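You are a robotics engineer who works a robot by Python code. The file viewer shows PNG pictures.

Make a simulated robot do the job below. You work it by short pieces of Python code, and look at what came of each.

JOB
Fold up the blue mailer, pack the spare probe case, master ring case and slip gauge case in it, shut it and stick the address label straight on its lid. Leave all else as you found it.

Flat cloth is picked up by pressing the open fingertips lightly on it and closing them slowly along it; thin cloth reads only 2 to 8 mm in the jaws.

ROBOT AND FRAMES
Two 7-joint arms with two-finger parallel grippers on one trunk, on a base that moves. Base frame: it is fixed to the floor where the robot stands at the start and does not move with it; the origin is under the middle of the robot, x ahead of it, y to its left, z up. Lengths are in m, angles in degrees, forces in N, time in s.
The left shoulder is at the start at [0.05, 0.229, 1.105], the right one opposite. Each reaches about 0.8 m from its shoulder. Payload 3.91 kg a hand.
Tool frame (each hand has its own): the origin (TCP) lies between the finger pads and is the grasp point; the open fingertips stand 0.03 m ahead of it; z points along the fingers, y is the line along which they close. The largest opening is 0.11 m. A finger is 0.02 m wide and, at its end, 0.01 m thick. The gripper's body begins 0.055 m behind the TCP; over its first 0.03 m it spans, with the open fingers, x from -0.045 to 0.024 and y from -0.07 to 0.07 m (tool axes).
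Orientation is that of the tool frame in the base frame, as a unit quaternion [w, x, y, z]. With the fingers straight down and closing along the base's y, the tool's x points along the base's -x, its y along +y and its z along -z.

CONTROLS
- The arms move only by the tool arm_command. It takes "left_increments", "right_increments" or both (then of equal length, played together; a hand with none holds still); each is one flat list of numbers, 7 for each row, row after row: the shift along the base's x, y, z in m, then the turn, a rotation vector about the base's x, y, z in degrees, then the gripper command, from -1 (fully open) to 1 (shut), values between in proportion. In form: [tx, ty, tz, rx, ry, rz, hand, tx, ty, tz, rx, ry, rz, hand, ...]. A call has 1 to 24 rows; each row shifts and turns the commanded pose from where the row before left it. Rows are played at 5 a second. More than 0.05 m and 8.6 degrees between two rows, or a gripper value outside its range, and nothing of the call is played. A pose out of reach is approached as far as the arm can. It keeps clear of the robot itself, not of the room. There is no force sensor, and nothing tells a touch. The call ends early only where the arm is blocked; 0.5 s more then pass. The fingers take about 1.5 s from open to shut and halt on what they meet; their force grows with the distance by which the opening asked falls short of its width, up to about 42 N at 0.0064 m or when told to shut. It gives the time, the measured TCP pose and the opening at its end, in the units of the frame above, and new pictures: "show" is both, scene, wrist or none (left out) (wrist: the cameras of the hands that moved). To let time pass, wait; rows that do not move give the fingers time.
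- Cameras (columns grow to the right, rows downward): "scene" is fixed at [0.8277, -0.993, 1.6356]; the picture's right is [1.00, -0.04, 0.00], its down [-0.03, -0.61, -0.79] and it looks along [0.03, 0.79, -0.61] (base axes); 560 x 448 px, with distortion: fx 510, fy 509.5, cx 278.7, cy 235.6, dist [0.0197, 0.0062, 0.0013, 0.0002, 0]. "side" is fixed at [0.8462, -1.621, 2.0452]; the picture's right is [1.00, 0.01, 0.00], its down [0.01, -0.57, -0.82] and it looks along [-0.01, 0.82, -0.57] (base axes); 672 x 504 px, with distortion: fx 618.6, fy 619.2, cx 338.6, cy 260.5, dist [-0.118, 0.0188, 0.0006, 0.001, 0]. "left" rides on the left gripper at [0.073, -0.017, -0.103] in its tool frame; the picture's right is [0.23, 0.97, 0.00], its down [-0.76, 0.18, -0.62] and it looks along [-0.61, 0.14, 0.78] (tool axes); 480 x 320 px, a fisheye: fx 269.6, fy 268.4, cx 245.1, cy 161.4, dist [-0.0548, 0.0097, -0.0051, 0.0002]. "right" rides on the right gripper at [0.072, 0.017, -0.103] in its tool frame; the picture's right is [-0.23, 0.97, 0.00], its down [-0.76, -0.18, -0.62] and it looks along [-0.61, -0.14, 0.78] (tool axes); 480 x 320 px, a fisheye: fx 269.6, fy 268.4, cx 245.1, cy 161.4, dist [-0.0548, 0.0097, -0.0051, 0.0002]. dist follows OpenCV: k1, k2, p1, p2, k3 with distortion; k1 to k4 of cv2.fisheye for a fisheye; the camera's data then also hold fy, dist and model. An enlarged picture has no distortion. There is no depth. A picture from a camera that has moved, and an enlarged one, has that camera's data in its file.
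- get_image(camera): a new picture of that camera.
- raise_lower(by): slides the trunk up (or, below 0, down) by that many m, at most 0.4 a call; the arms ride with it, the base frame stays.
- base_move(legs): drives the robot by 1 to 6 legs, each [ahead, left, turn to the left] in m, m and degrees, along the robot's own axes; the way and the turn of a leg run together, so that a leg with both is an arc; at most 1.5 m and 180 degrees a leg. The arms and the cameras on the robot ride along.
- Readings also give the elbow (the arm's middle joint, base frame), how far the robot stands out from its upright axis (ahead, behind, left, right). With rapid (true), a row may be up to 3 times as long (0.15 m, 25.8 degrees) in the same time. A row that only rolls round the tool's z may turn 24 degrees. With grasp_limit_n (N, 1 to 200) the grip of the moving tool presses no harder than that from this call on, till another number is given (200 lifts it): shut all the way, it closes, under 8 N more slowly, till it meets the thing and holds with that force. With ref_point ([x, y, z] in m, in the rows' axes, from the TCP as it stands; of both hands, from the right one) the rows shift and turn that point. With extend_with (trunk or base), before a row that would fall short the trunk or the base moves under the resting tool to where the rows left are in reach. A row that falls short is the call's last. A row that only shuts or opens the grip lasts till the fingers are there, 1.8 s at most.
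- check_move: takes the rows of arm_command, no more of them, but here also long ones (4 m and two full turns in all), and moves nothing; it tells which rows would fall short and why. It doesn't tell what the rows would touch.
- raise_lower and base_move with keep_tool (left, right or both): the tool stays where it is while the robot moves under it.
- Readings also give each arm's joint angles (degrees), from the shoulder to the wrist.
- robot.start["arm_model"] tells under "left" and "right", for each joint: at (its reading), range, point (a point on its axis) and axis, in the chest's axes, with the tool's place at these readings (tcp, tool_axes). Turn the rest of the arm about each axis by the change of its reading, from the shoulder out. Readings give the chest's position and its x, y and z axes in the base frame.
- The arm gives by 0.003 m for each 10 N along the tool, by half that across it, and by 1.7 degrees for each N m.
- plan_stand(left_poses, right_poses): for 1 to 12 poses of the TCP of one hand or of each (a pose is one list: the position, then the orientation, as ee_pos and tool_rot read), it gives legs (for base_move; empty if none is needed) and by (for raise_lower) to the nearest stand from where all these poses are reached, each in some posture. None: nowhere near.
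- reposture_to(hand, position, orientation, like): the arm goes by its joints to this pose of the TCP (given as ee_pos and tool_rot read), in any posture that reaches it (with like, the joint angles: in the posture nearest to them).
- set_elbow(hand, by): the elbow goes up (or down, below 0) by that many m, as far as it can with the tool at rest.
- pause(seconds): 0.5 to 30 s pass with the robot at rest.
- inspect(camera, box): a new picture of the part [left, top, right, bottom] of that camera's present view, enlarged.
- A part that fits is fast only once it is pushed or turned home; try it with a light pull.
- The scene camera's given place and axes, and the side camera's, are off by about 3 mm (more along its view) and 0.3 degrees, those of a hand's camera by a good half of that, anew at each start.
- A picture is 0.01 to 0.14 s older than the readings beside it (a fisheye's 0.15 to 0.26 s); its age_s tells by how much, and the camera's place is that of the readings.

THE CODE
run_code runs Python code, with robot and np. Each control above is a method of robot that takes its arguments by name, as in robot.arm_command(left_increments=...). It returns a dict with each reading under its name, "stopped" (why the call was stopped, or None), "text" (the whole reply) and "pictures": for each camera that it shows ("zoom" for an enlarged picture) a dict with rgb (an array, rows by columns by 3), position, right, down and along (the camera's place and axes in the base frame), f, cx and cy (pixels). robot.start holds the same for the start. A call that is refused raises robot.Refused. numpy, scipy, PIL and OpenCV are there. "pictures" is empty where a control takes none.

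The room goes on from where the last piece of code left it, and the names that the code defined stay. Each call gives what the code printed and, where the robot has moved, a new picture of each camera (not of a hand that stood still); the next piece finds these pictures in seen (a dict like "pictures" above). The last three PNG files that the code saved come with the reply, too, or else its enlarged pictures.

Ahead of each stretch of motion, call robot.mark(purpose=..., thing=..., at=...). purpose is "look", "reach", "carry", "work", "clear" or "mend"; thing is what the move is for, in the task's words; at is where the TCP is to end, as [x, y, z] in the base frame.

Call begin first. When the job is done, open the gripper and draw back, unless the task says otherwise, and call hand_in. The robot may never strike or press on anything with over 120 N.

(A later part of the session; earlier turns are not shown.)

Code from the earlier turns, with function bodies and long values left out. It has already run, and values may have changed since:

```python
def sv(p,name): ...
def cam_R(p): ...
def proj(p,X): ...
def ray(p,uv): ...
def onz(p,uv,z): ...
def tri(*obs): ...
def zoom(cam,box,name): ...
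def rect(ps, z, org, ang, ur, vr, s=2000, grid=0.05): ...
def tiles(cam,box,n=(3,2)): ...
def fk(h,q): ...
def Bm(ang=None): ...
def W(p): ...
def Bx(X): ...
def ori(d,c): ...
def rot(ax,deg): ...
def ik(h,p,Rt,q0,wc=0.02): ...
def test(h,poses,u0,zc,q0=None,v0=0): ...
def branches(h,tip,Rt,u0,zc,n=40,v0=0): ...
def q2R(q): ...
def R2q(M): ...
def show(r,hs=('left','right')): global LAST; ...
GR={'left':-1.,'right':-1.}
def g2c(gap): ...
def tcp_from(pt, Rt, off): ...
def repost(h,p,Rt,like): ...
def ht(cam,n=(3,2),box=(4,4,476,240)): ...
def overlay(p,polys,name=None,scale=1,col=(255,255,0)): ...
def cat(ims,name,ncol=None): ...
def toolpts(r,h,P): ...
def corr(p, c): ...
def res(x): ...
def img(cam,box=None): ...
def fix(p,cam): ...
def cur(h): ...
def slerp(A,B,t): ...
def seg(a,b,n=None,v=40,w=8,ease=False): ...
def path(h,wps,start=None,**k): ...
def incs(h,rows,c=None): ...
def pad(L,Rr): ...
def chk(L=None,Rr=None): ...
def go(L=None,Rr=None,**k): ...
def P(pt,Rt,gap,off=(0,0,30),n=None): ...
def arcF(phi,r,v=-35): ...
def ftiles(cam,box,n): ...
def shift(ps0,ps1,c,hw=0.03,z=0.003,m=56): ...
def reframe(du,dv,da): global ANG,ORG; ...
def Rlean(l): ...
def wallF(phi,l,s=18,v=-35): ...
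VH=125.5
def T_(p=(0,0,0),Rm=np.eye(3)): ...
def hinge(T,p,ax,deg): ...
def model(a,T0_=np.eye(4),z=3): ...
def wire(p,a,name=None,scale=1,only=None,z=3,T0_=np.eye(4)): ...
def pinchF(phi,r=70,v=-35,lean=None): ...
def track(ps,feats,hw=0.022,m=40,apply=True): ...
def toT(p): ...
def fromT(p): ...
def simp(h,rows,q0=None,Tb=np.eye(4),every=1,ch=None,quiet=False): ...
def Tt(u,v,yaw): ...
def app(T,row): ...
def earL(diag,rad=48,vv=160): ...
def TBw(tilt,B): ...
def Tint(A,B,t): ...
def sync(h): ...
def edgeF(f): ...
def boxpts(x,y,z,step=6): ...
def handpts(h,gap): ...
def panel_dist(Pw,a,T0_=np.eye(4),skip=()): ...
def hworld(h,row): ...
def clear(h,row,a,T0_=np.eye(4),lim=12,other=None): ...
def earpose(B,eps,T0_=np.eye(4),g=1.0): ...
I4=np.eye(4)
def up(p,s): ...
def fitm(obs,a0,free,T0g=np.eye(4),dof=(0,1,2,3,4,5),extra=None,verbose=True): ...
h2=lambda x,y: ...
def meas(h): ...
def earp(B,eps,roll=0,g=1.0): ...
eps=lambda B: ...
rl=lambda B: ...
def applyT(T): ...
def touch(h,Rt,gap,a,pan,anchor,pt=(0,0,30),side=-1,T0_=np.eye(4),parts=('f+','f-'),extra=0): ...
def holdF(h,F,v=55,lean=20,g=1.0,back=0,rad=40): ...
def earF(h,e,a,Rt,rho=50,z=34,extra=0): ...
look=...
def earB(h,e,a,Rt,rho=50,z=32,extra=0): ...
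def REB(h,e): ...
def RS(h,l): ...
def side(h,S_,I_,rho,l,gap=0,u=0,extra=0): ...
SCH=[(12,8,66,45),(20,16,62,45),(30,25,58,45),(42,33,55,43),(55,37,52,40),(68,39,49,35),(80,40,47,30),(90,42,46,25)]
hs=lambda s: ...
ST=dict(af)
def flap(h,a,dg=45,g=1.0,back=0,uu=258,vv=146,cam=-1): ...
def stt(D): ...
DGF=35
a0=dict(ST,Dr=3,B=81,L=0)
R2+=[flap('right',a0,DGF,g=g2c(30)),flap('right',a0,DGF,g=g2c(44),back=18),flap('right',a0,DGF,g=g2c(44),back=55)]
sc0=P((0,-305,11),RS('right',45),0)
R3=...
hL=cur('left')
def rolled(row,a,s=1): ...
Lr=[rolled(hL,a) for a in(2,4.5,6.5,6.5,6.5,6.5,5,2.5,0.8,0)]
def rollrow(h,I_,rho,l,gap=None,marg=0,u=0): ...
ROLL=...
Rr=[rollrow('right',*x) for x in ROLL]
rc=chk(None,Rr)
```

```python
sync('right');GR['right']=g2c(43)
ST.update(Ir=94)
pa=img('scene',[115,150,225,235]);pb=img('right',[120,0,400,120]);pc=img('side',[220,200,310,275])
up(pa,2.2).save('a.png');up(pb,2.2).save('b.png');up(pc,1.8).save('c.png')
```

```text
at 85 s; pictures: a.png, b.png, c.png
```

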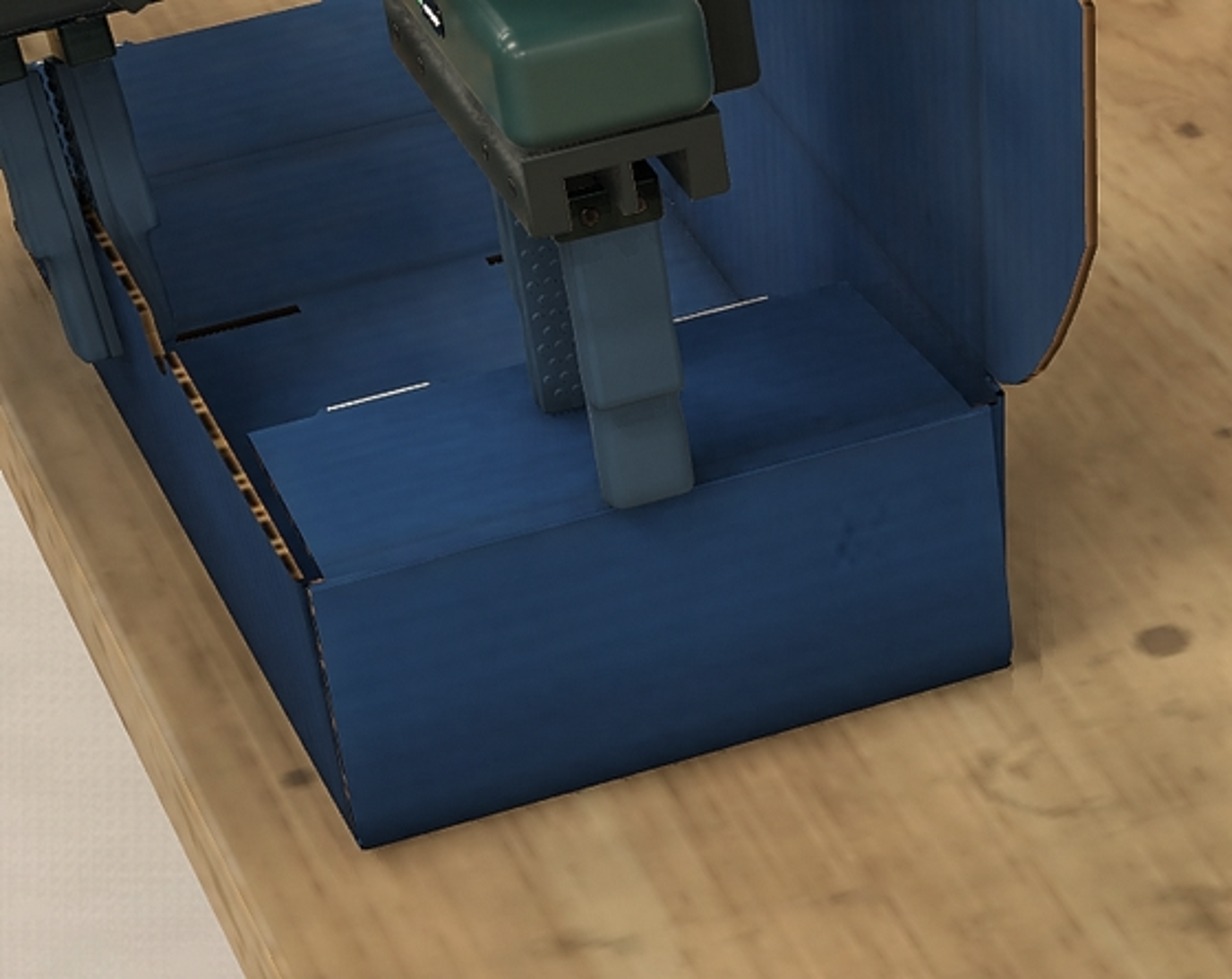

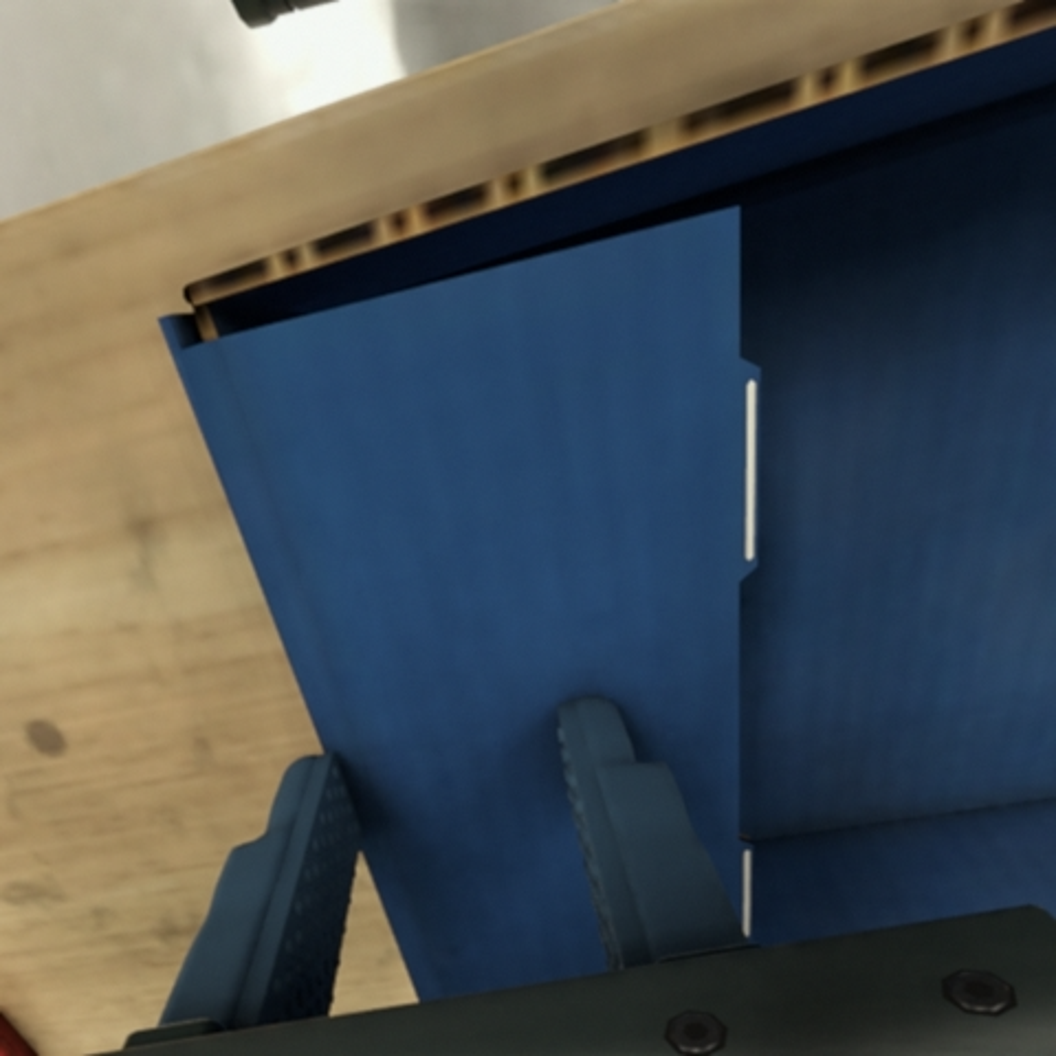

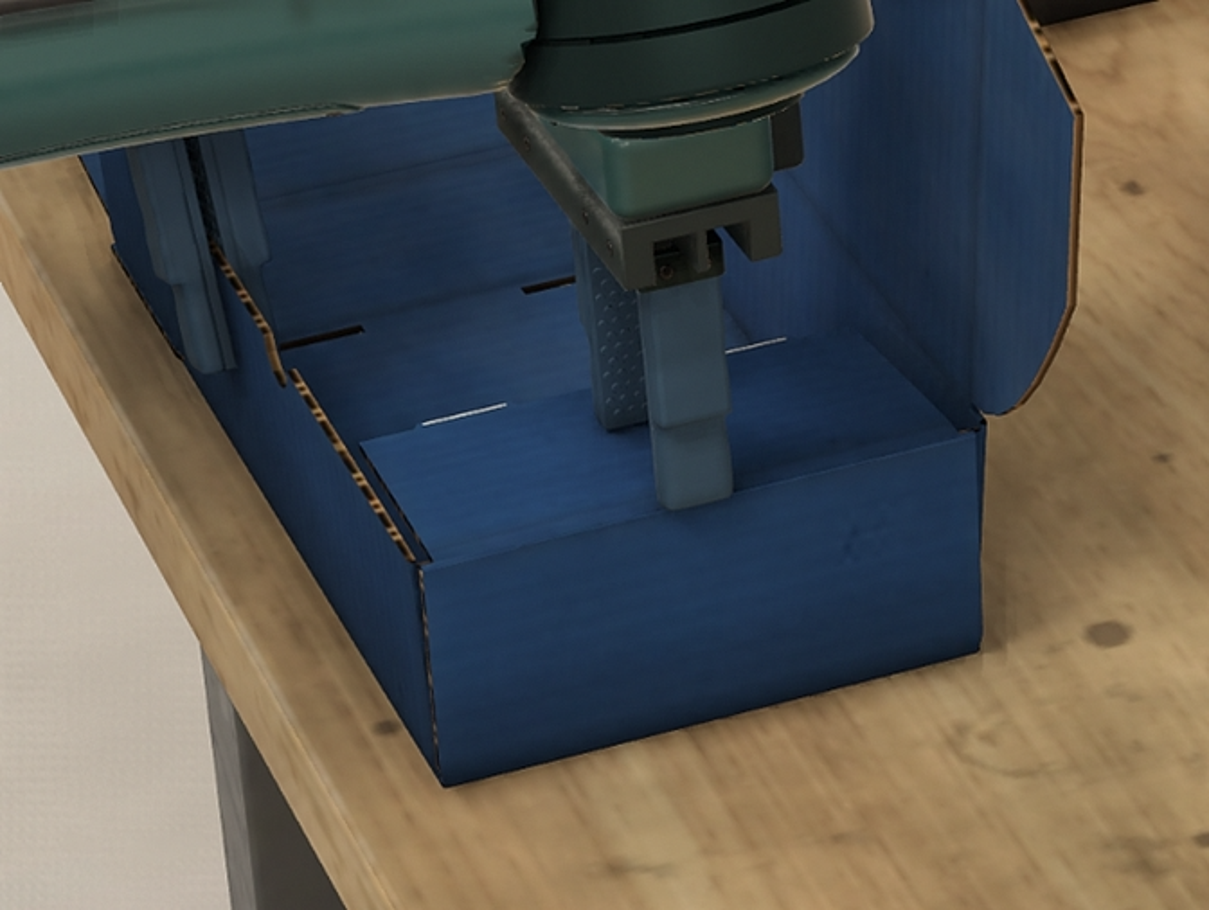

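```python
c=cur('right')
a=rollrow('right',86,52,0,74);b=rollrow('right',94,52,6,72);c2=rollrow('right',104,52,8,70)
Rr=[(c[0]+[0,0,6],slerp(c[1],a[1],0.7),g2c(58)),a,a]
robot.mark(purpose='mend',thing='right inner wall of the blue mailer',at=list(W(c2[0])))
r=go(None,Rr)
ST.update(Ir=86)
pa=img('scene',[115,150,225,235]);pb=img('right',[120,0,400,120])
cat([wire(pa,ST,scale=1.5,only=['Sr','Ir','F','B']),wire(pb,ST,scale=1.5,only=['Sr','Ir','F','B'])],'a.png')
```

```text
t 86.1 stopped None
  l tcp [-80.4  65.6  67.8] tip [-79.4  54.9  39.8] z [ 0.03 -0.36 -0.93] x [ 0.01  0.93 -0.36] gap 2.5 [ 64.  46. -84. 131.  68. -71.  -7.]
  r tcp [  -0.8 -106.1  115. ] tip [  -0.9 -105.6   85. ] z [-0.    0.02 -1.  ] x [-1.  0.  0.] gap 74.3 [ 102.   31. -111.  112.   94.  -72.   78.]
   err right [-0.8  0.3 -3.1] [ 1.   0.1 -0.1]
at 86 s; pictures: scene, right, side, a.png
```

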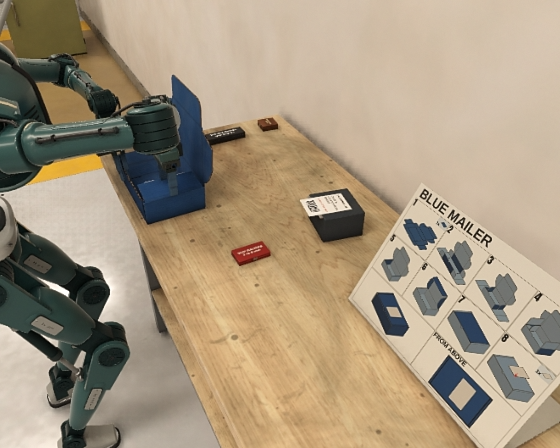

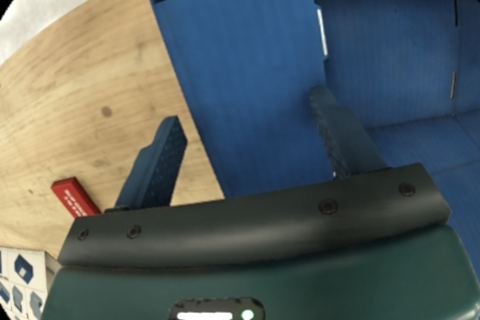

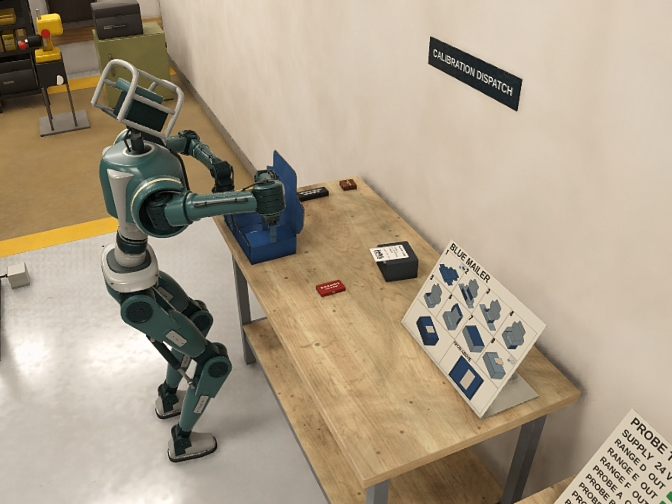

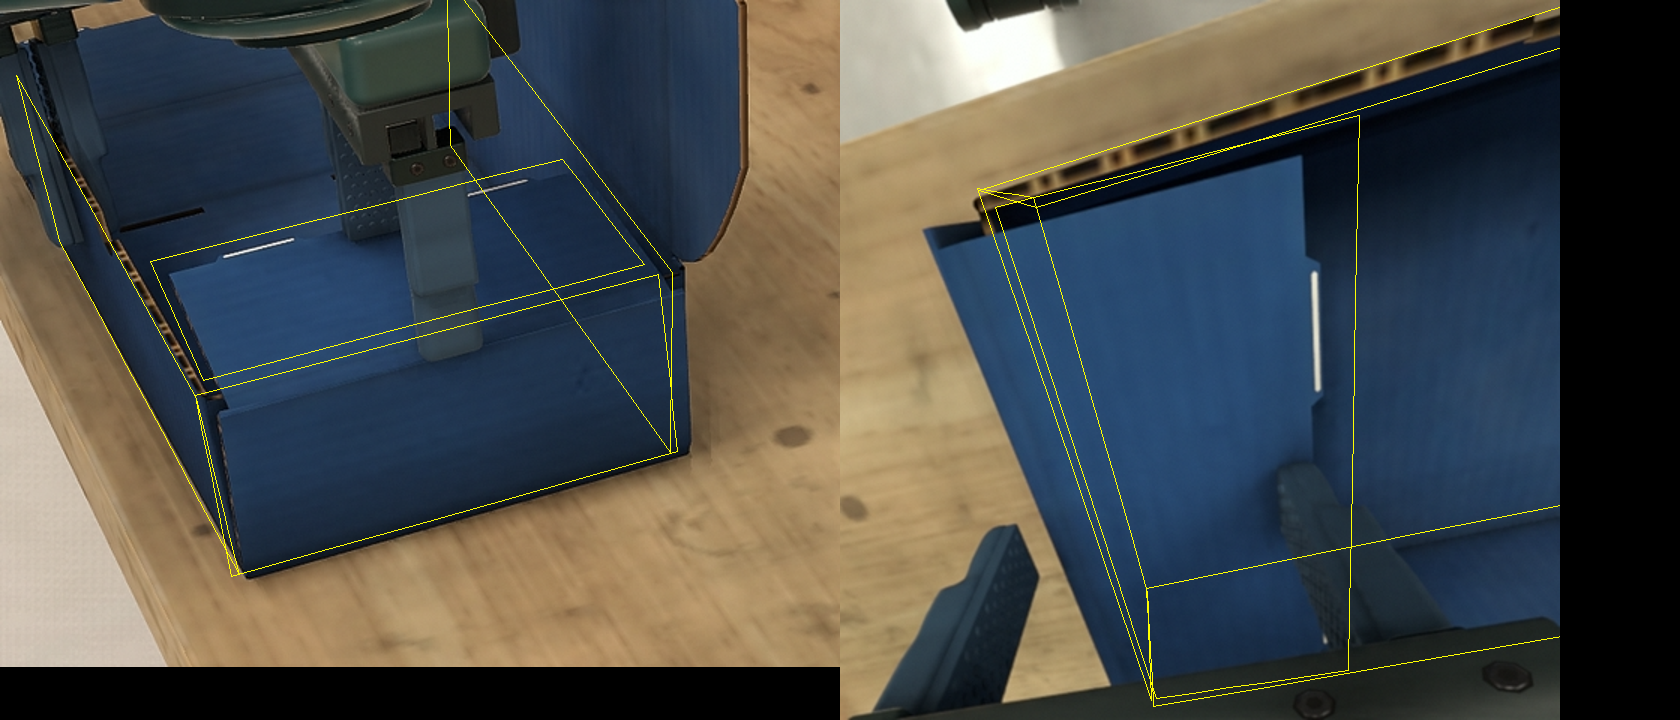

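```python
sync('right')
def AB(h,vA,zA,l,marg,u=1.5):
    s=1 if h=='left' else -1;Rt=RS(h,l);g=(VH+1.5+marg-vA)/np.cos(np.radians(l))
    return P((u,s*vA,zA),Rt,g,off=(0,-s*g/2,30))
def Apos(I_,rho):
    w=np.radians(90+I_);hz=np.array([VH-6.3,78.0])
    return hz+rho*np.array([np.cos(w),np.sin(w)])+1.5*np.array([np.sin(w),-np.cos(w)])
Rr=[AB('right',69,84,8,16),AB('right',70,82,15,13),AB('right',71,79,16,6),AB('right',71,74,15,1)]
for I_,rho,l in[(104,49,13),(113,50,10),(122,51,7),(131,52,4),(140,53,2),(148,54,0)]:
    vA,zA=Apos(I_,rho);Rr.append(AB('right',vA,zA,l,0.5))
for row in Rr: print(np.round(row[0]),round((1-row[2])*55))
robot.mark(purpose='work',thing='right inner wall of the blue mailer',at=list(W(Rr[-1][0])))
r=go(None,Rr[:4])
pa=img('scene',[115,150,225,235]);pb=img('right',[120,0,400,120]);ST['Ir']=98
cat([wire(pa,ST,scale=1.5,only=['Sr','Ir','F','B']),wire(pb,ST,scale=1.5,only=['Sr','Ir','F','B'])],'a.png')
```

```text
[   2. -110.  109.] 75
[   2. -113.  102.] 72
[   2. -110.   99.] 64
[   2. -107.   95.] 59
[   2. -106.   90.] 58
[   2. -105.   85.] 56
[   2. -105.   79.] 53
[   2. -105.   73.] 49
[   2. -107.   68.] 44
[   2. -108.   63.] 38
t 87.3 stopped None
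  l tcp [-80.1  65.4  67.6] tip [-79.1  54.7  39.6] z [ 0.03 -0.36 -0.93] x [ 0.01  0.93 -0.36] gap 2.5 [ 64.  46. -83. 131.  68. -72.  -7.]
  r tcp [   3.9 -107.6   96.7] tip [   3.9 -100.    67.7] z [ 0.    0.26 -0.97] x [-1. -0. -0.] gap 58.6 [  97.   40. -110.  114.   94.  -59.   71.]
   err right [ 2.4 -0.4  1.4] [-0.2 -0.1  0.3]
at 87 s; pictures: scene, right, side, a.png
```

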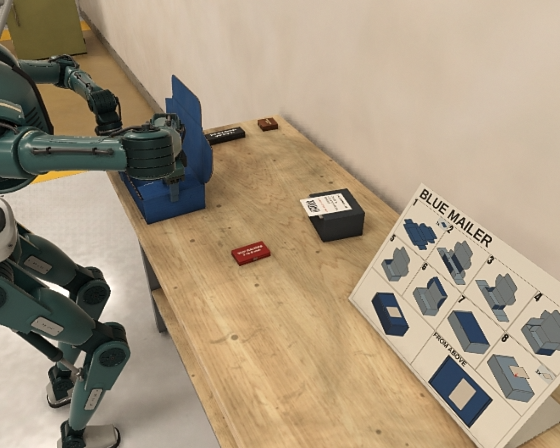

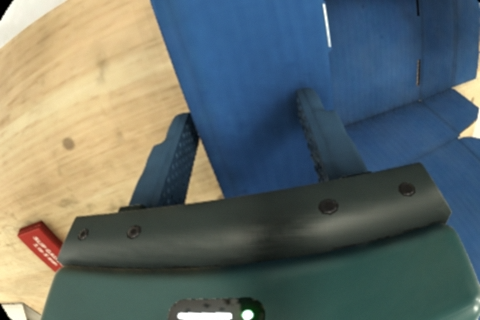

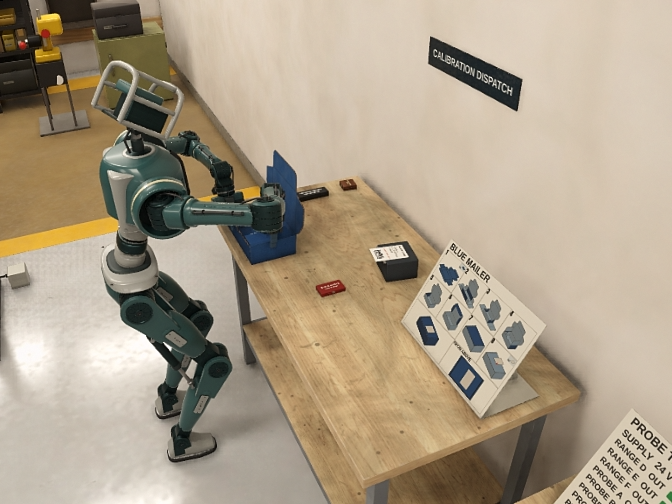

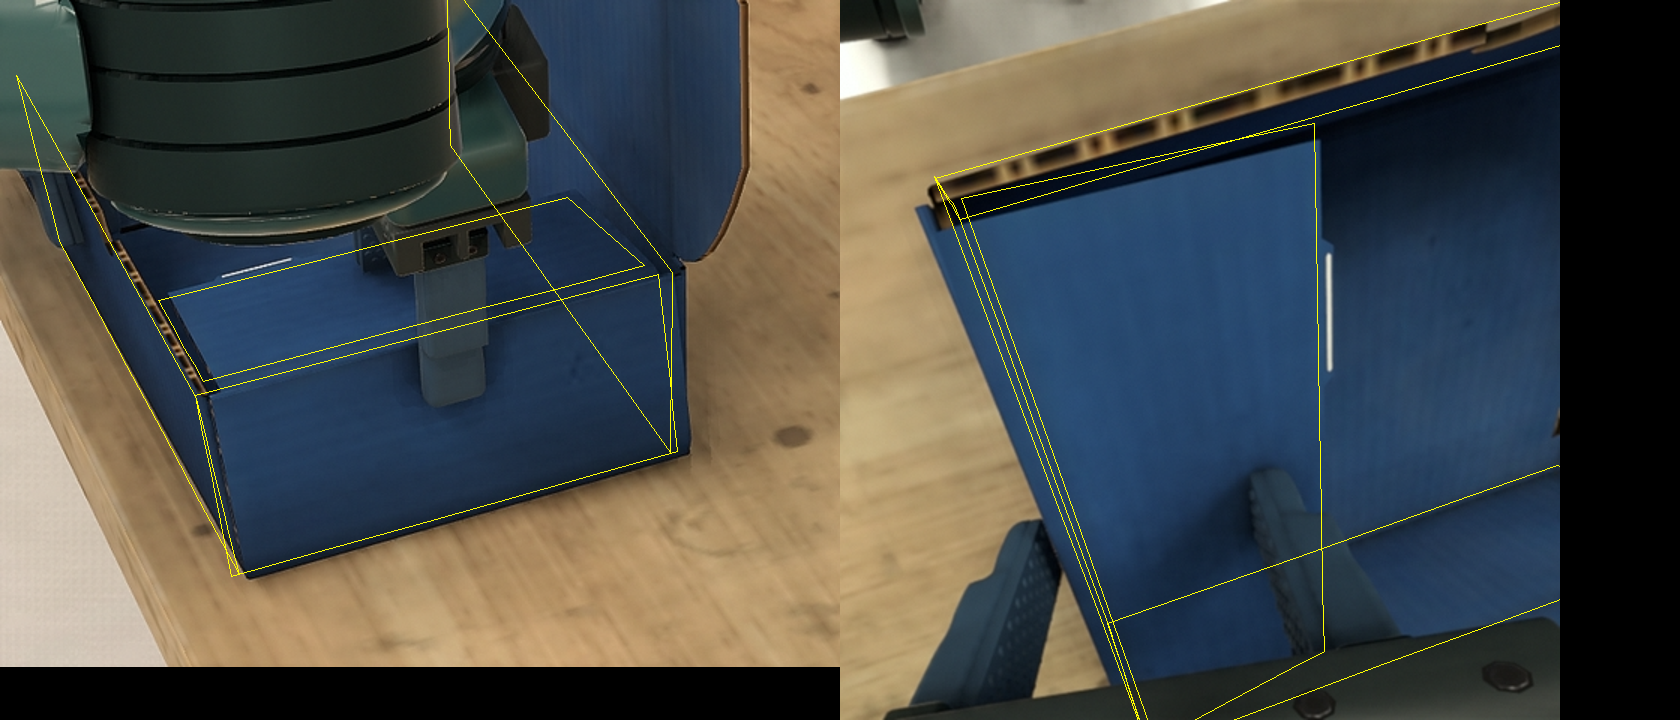

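```python
def careful(h,rows,step=2,lim=5.5):
    for i in range(0,len(rows),step):
        r=go(*( (rows[i:i+step],None) if h=='left' else (None,rows[i:i+step])))
        e=Bx(r[h+'_ee_pos'])-cur(h)[0]
        if np.linalg.norm(e)>lim: print('resistance');return False
    return True
ok=careful('right',Rr[4:],3)
pa=img('scene',[115,150,225,235]);pb=img('right',[120,0,400,120]);ST['Ir']=148
cat([wire(pa,ST,scale=1.5,only=['Sr','Ir','F','B']),wire(pb,ST,scale=1.5,only=['Sr','Ir','F','B'])],'a.png')
```

```text
t 88.3 stopped None
  l tcp [-80.5  65.6  67.6] tip [-79.4  54.9  39.6] z [ 0.04 -0.35 -0.93] x [ 0.01  0.94 -0.35] gap 2.5 [ 64.  46. -83. 131.  68. -72.  -6.]
  r tcp [   0.9 -104.5   81.2] tip [   1.2 -101.    51.4] z [ 0.01  0.11 -0.99] x [-1.   -0.   -0.01] gap 52.8 [  98.   34. -113.  112.   90.  -64.   76.]
   err right [-0.6  0.5  2.4] [-0.4 -0.4  0.1]
t 89.4 stopped None
  l tcp [-80.7  66.4  67.6] tip [-79.6  55.9  39.5] z [ 0.04 -0.35 -0.94] x [ 0.    0.94 -0.35] gap 2.5 [ 64.  47. -83. 131.  68. -72.  -6.]
  r tcp [   1.2 -109.3   66.4] tip [   1.2 -109.5   36.4] z [ 0.   -0.01 -1.  ] x [-1.   -0.01 -0.  ] gap 35.8 [  98.   29. -115.  109.   89.  -68.   78.]
   err right [-0.3 -0.9  3.4] [-0.4 -0.   0.4]
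at 89 s; pictures: scene, right, side, a.png
```

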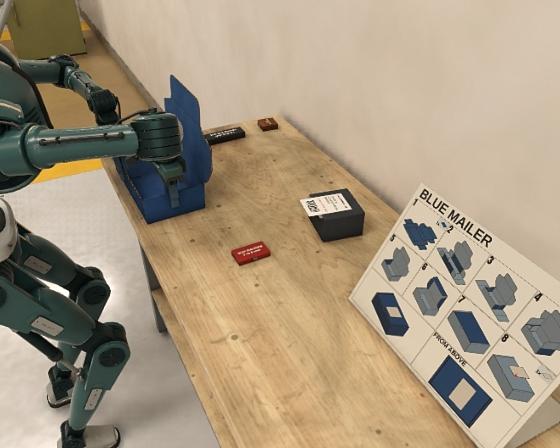

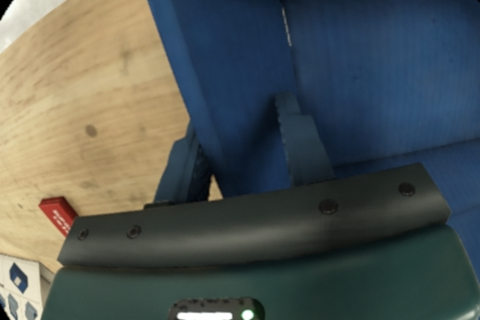

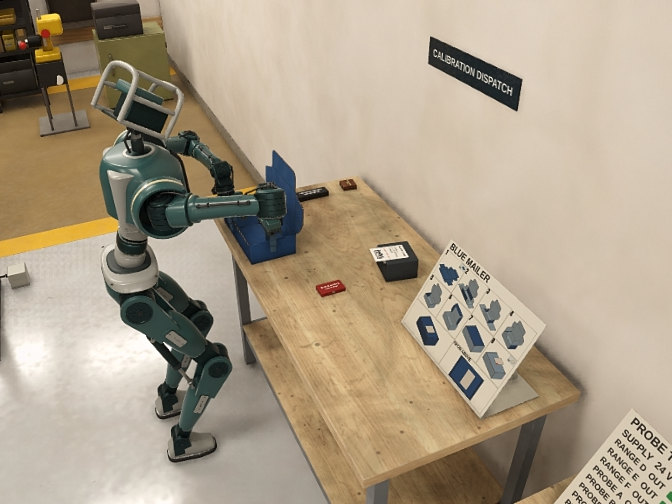

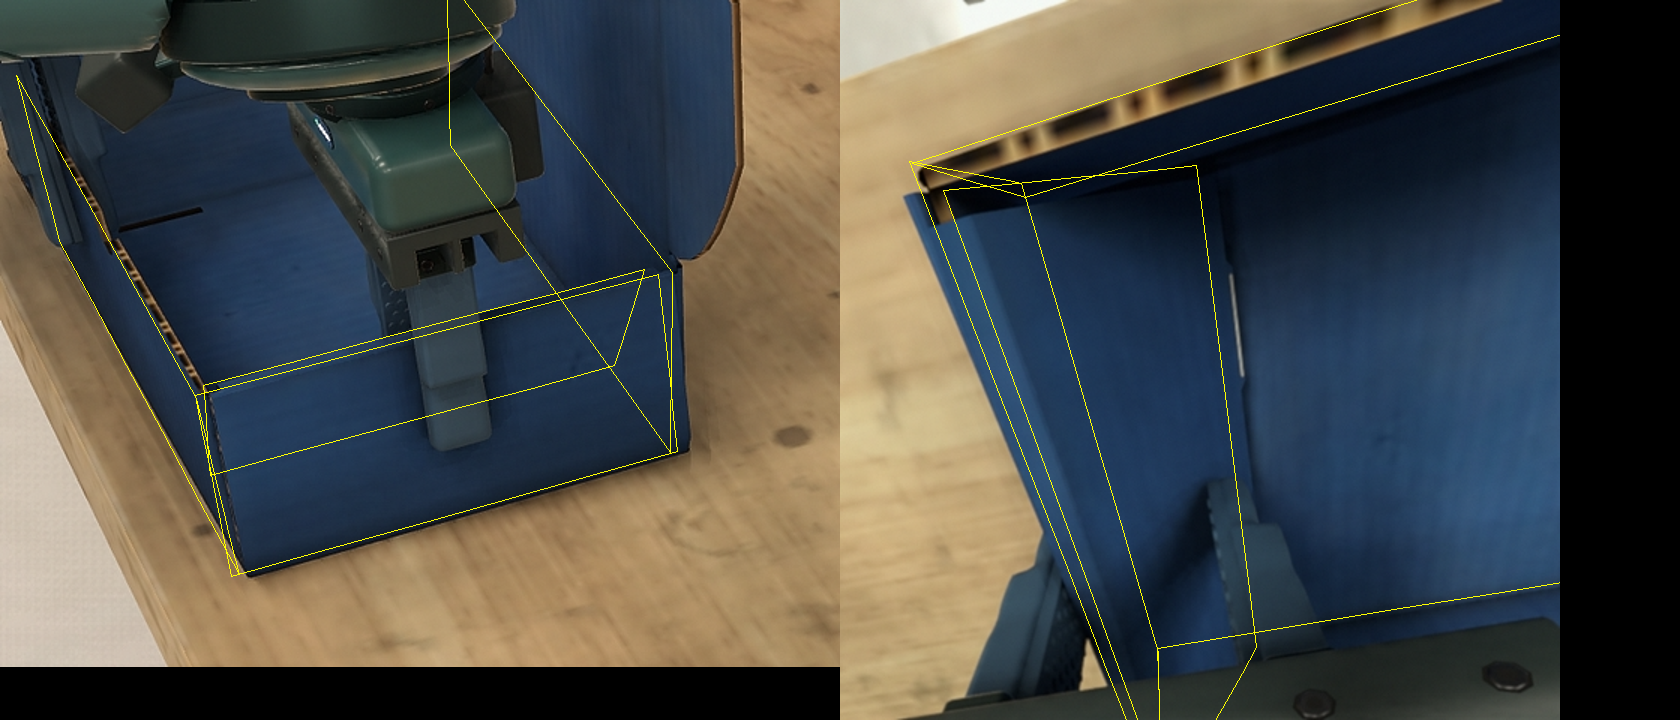

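```python
Rr=[]
for I_,rho in[(156,56),(164,58),(172,59),(179,60)]:
    vA,zA=Apos(I_,rho);Rr.append(AB('right',vA,zA-1,0,0.3))
Rr.append((Rr[-1][0]+[0,-0.5,0],Rr[-1][1],1.0))
for row in Rr: print(np.round(row[0]),round((1-row[2])*55))
robot.mark(purpose='work',thing='right inner wall of the blue mailer',at=list(W(Rr[-1][0])))
ok=careful('right',Rr,3,lim=7)
pa=img('scene',[115,150,225,235]);pb=img('right',[120,0,400,120]);ST['Ir']=180
cat([up(pa,1.5),up(pb,1.5),up(img('left',[230,120,400,260]),1.5)],'a.png',2)
```

```text
[   2. -111.   56.] 32
[   2. -115.   52.] 26
[   2. -118.   49.] 18
[   2. -122.   47.] 11
[   2. -122.   47.] 0
t 90.3 stopped None
  l tcp [-80.8  67.3  68.7] tip [-79.7  56.8  40.6] z [ 0.04 -0.35 -0.94] x [ 0.01  0.94 -0.35] gap 2.5 [ 64.  47. -83. 131.  68. -72.  -6.]
  r tcp [   2.8 -115.9   62.5] tip [   3.2 -115.5   32.5] z [ 0.01  0.01 -1.  ] x [-1.   -0.01 -0.01] gap 21.0 [  97.   31. -115.  110.   88.  -67.   77.]
   err right [ 1.3  2.5 13.7] [ 0.7 -0.6  0.3]
resistance
at 90 s; pictures: scene, right, side, a.png
```

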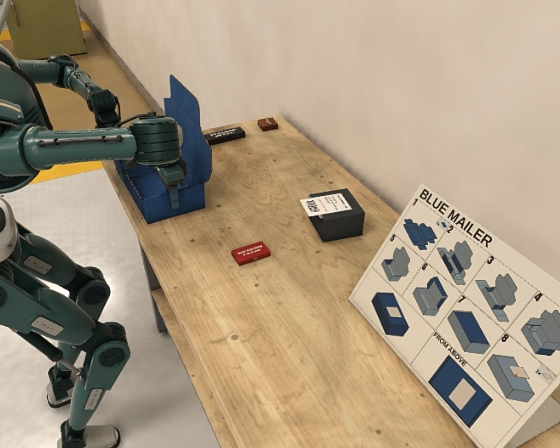

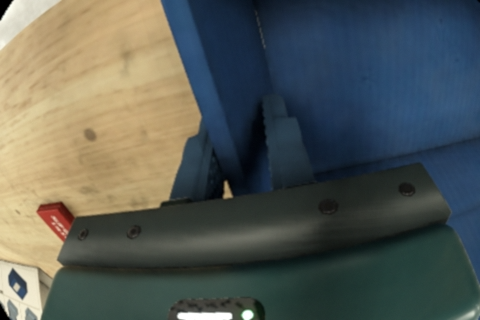

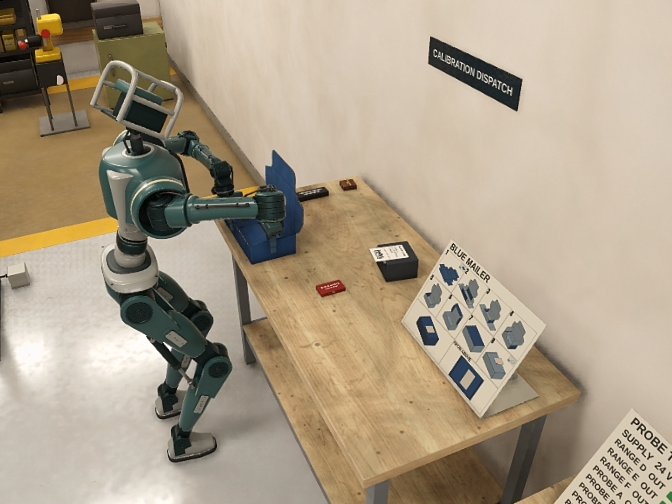

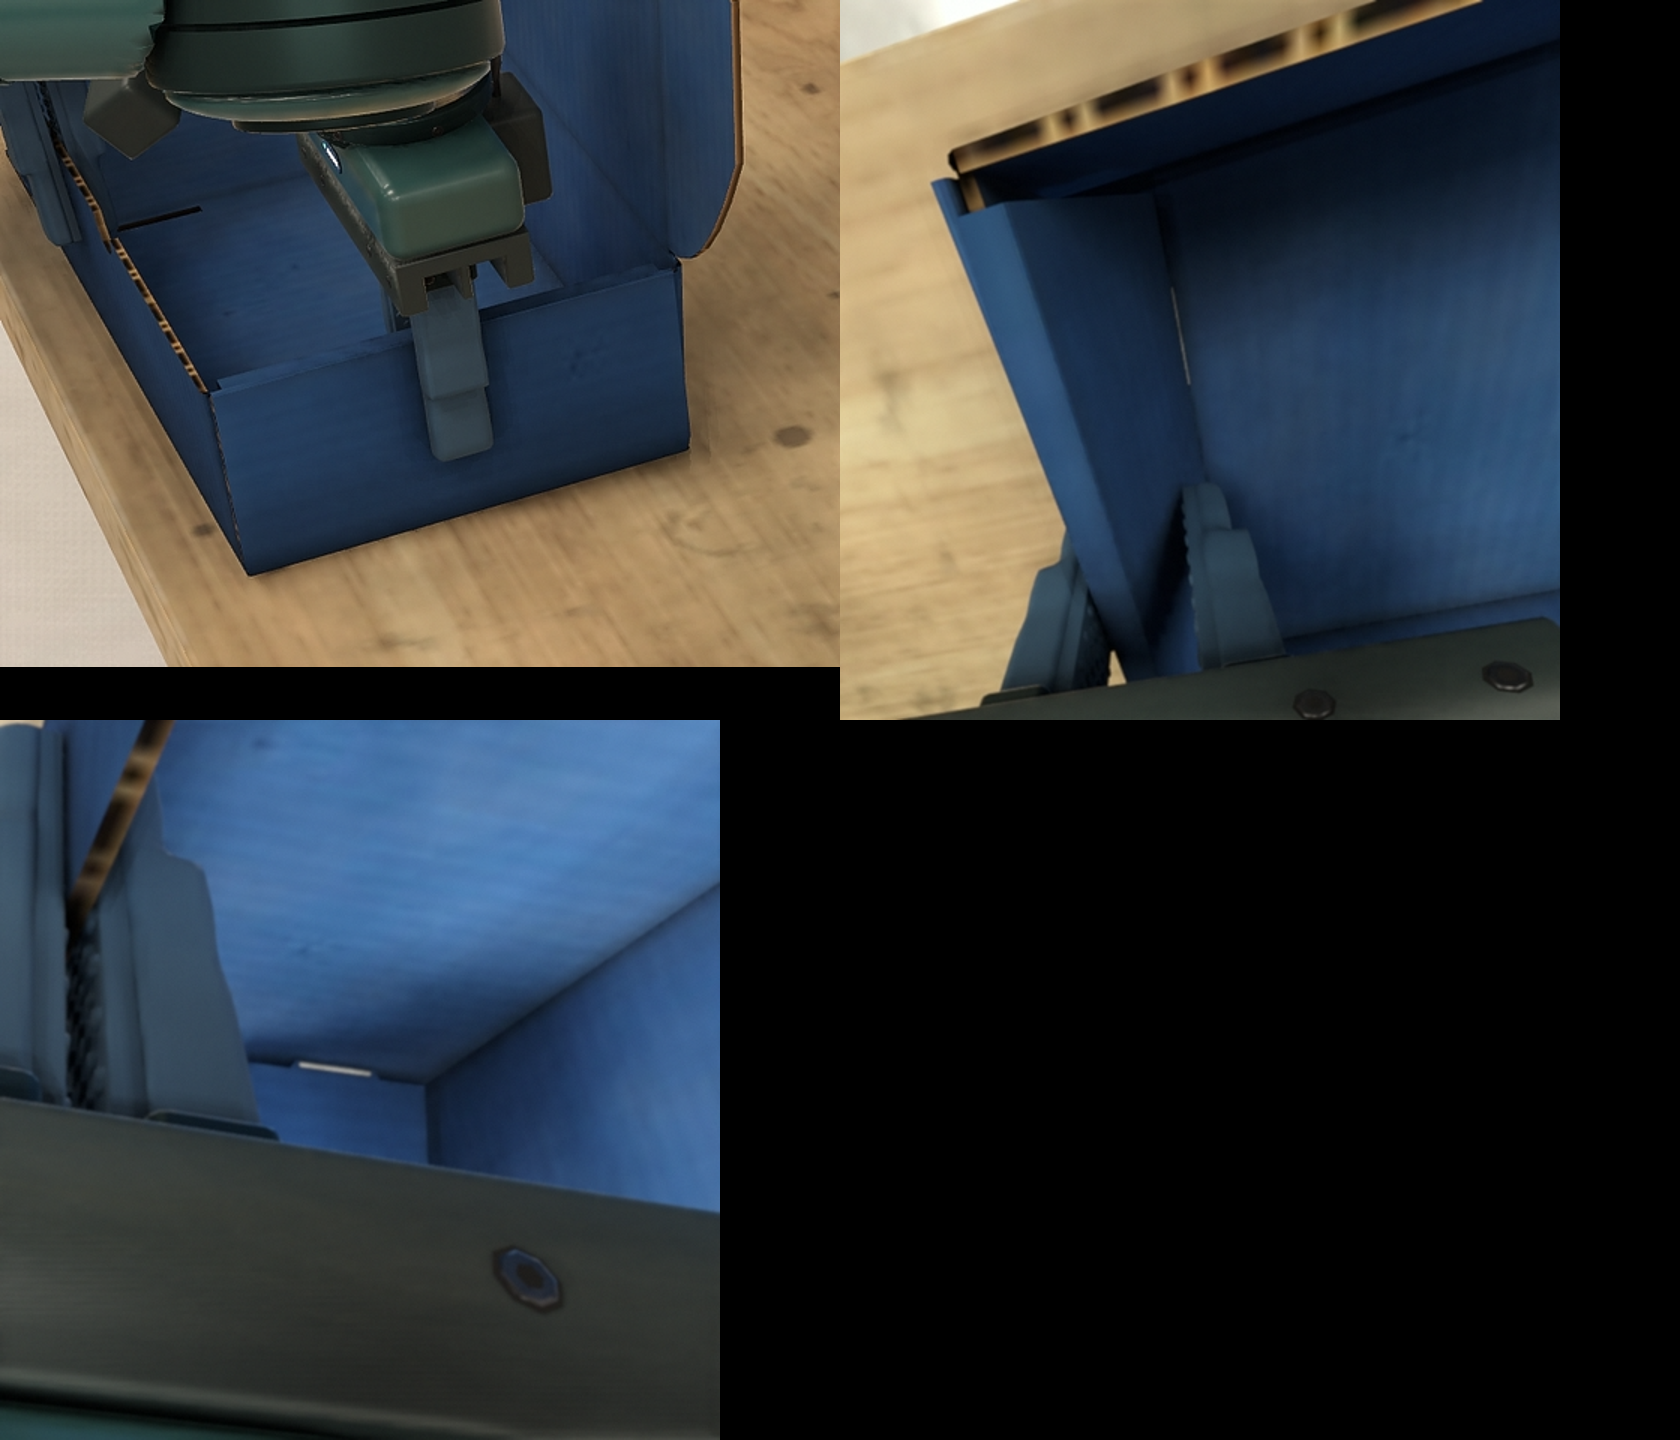

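```python
Rt=RS('right',0)
Rr=[(np.array([2,-117,61.]),Rt,g2c(19)),(np.array([2,-119.5,62.5]),Rt,g2c(14)),(np.array([2,-121.5,62.5]),Rt,g2c(8)),(np.array([2,-122,61.5]),Rt,1.0)]
robot.mark(purpose='work',thing='right inner wall of the blue mailer',at=list(W(Rr[-1][0])))
r=go(None,Rr)
pa=img('scene',[115,150,225,235]);pb=img('right',[120,0,400,120]);ST['Ir']=180
cat([up(pa,1.5),up(pb,1.5),up(img('left',[250,170,350,240]),1.5)],'a.png',2)
```

```text
t 91.7 stopped None
  l tcp [-81.4  64.4  68.9] tip [-80.4  53.9  40.8] z [ 0.03 -0.35 -0.94] x [ 0.01  0.94 -0.35] gap 2.5 [ 63.  46. -84. 131.  68. -71.  -7.]
  r tcp [   2.1 -120.7   64.6] tip [   2.4 -120.1   34.6] z [ 0.01  0.02 -1.  ] x [-1.   -0.   -0.01] gap 17.5 [  97.   32. -116.  111.   87.  -66.   77.]
   err right [0.1 1.3 3.1] [ 1.2 -0.6  0.2]
at 92 s; pictures: scene, right, side, a.png
```

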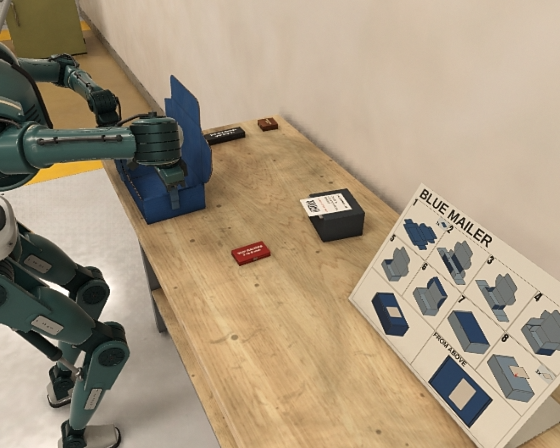

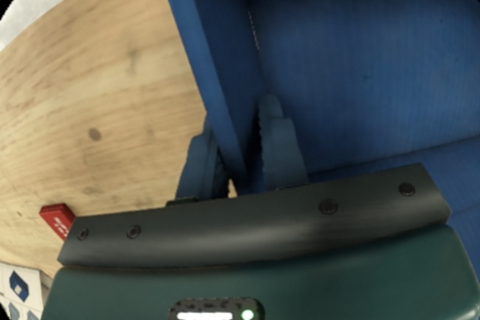

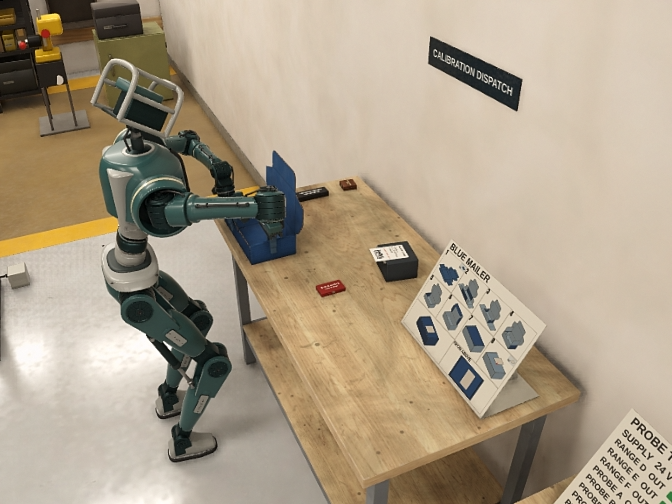

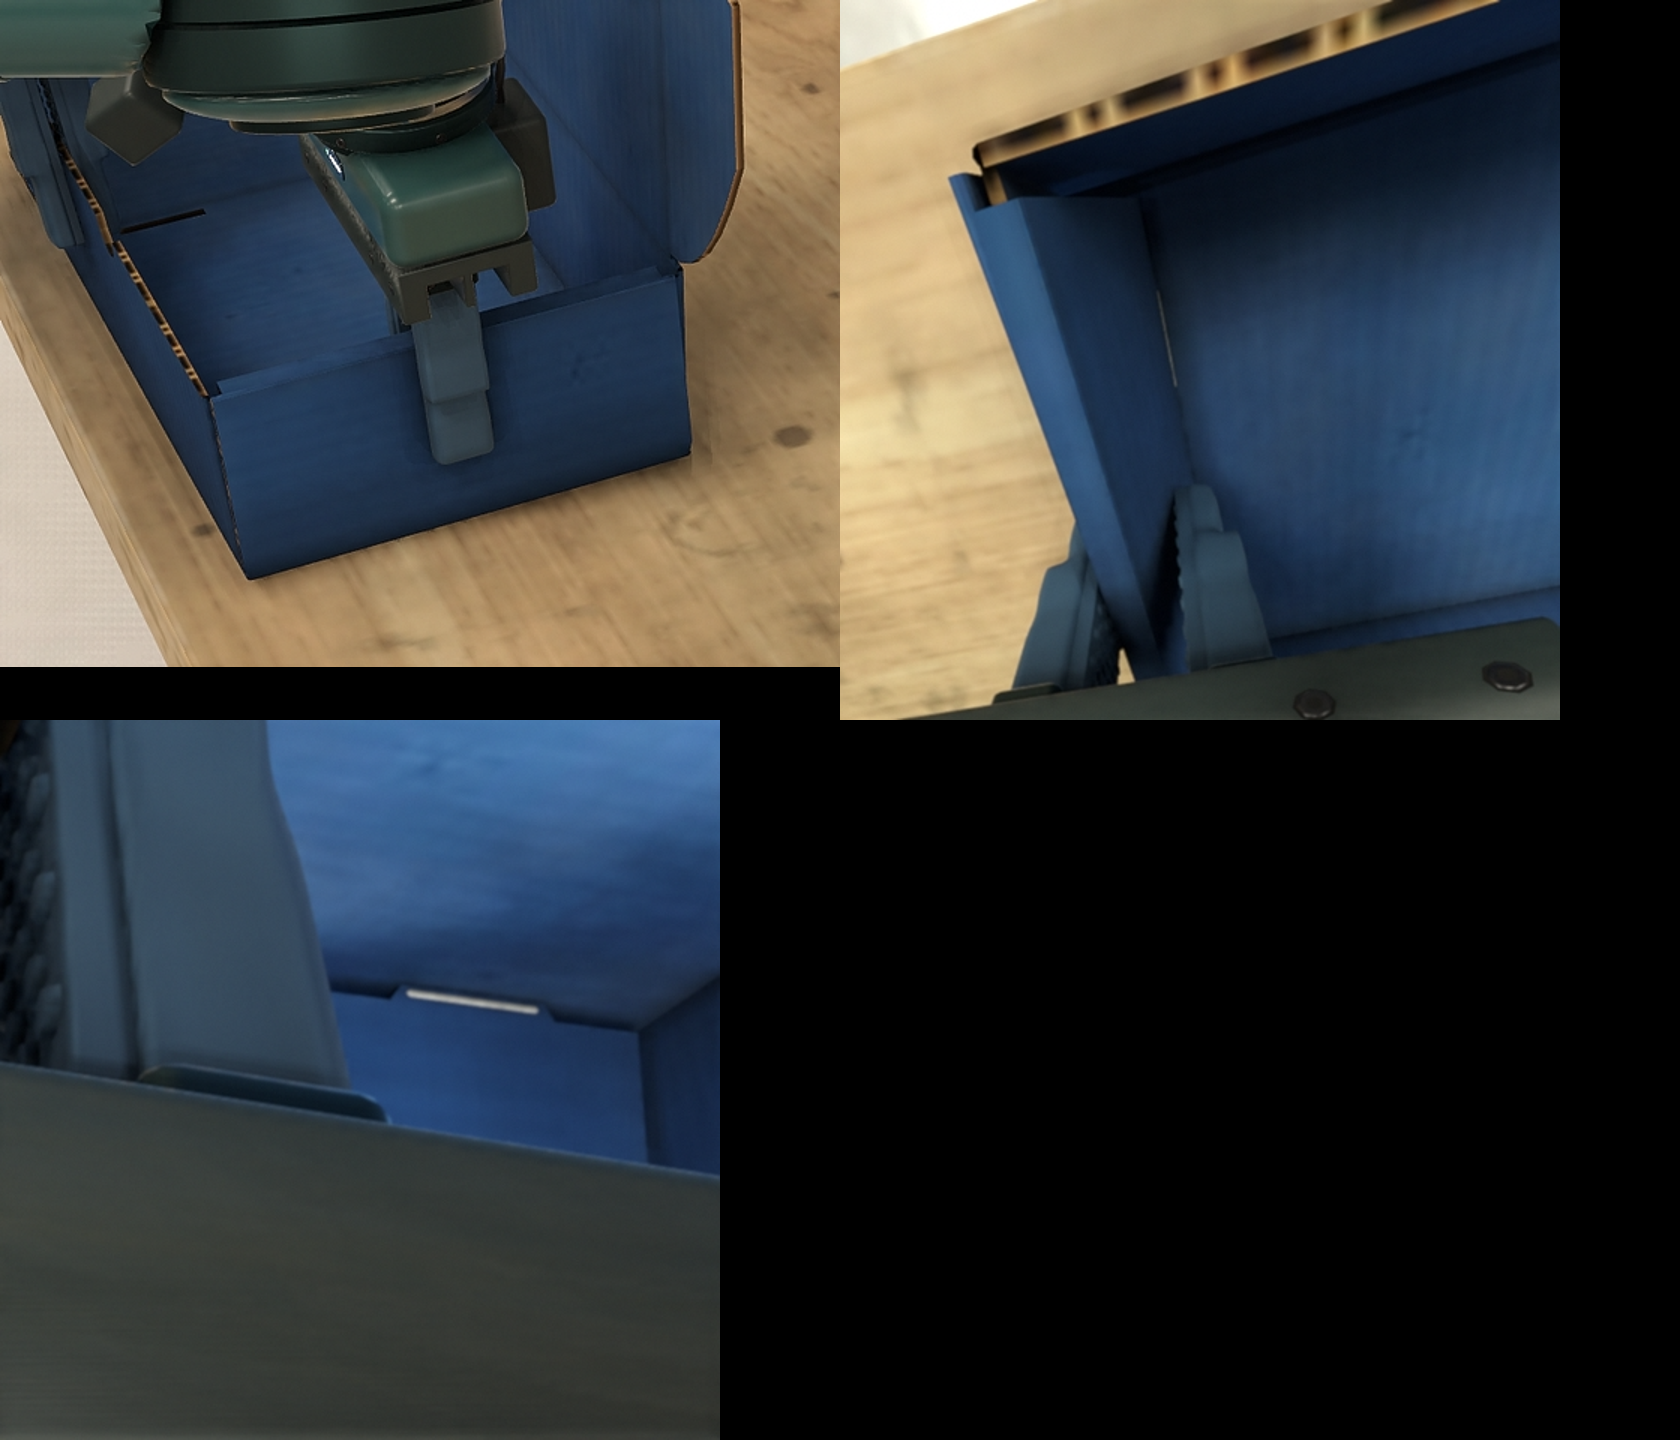

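```python
Rr=[P((2,-121,32.5),RS('right',l),0) for l in(2.5,5)]
robot.mark(purpose='work',thing='right inner wall of the blue mailer',at=list(W(Rr[-1][0])))
r=go(None,Rr)
pa=img('scene',[115,150,225,235]);pb=img('right',[120,0,400,120])
cat([up(pa,1.5),up(pb,1.5),up(img('left',[250,170,350,240]),1.5)],'a.png',2)
```

```text
t 92.7 stopped None
  l tcp [-81.2  64.9  68.9] tip [-80.1  54.3  40.8] z [ 0.04 -0.35 -0.94] x [ 0.01  0.94 -0.35] gap 2.5 [ 63.  46. -84. 131.  68. -71.  -7.]
  r tcp [   2.8 -125.1   64.6] tip [   3.  -122.9   34.7] z [ 0.01  0.07 -1.  ] x [-1.   -0.   -0.01] gap 11.3 [  96.   35. -115.  111.   88.  -64.   75.]
   err right [ 0.8 -1.4  2.2] [-0.9 -0.4  0.2]
at 93 s; pictures: scene, right, side, a.png
```

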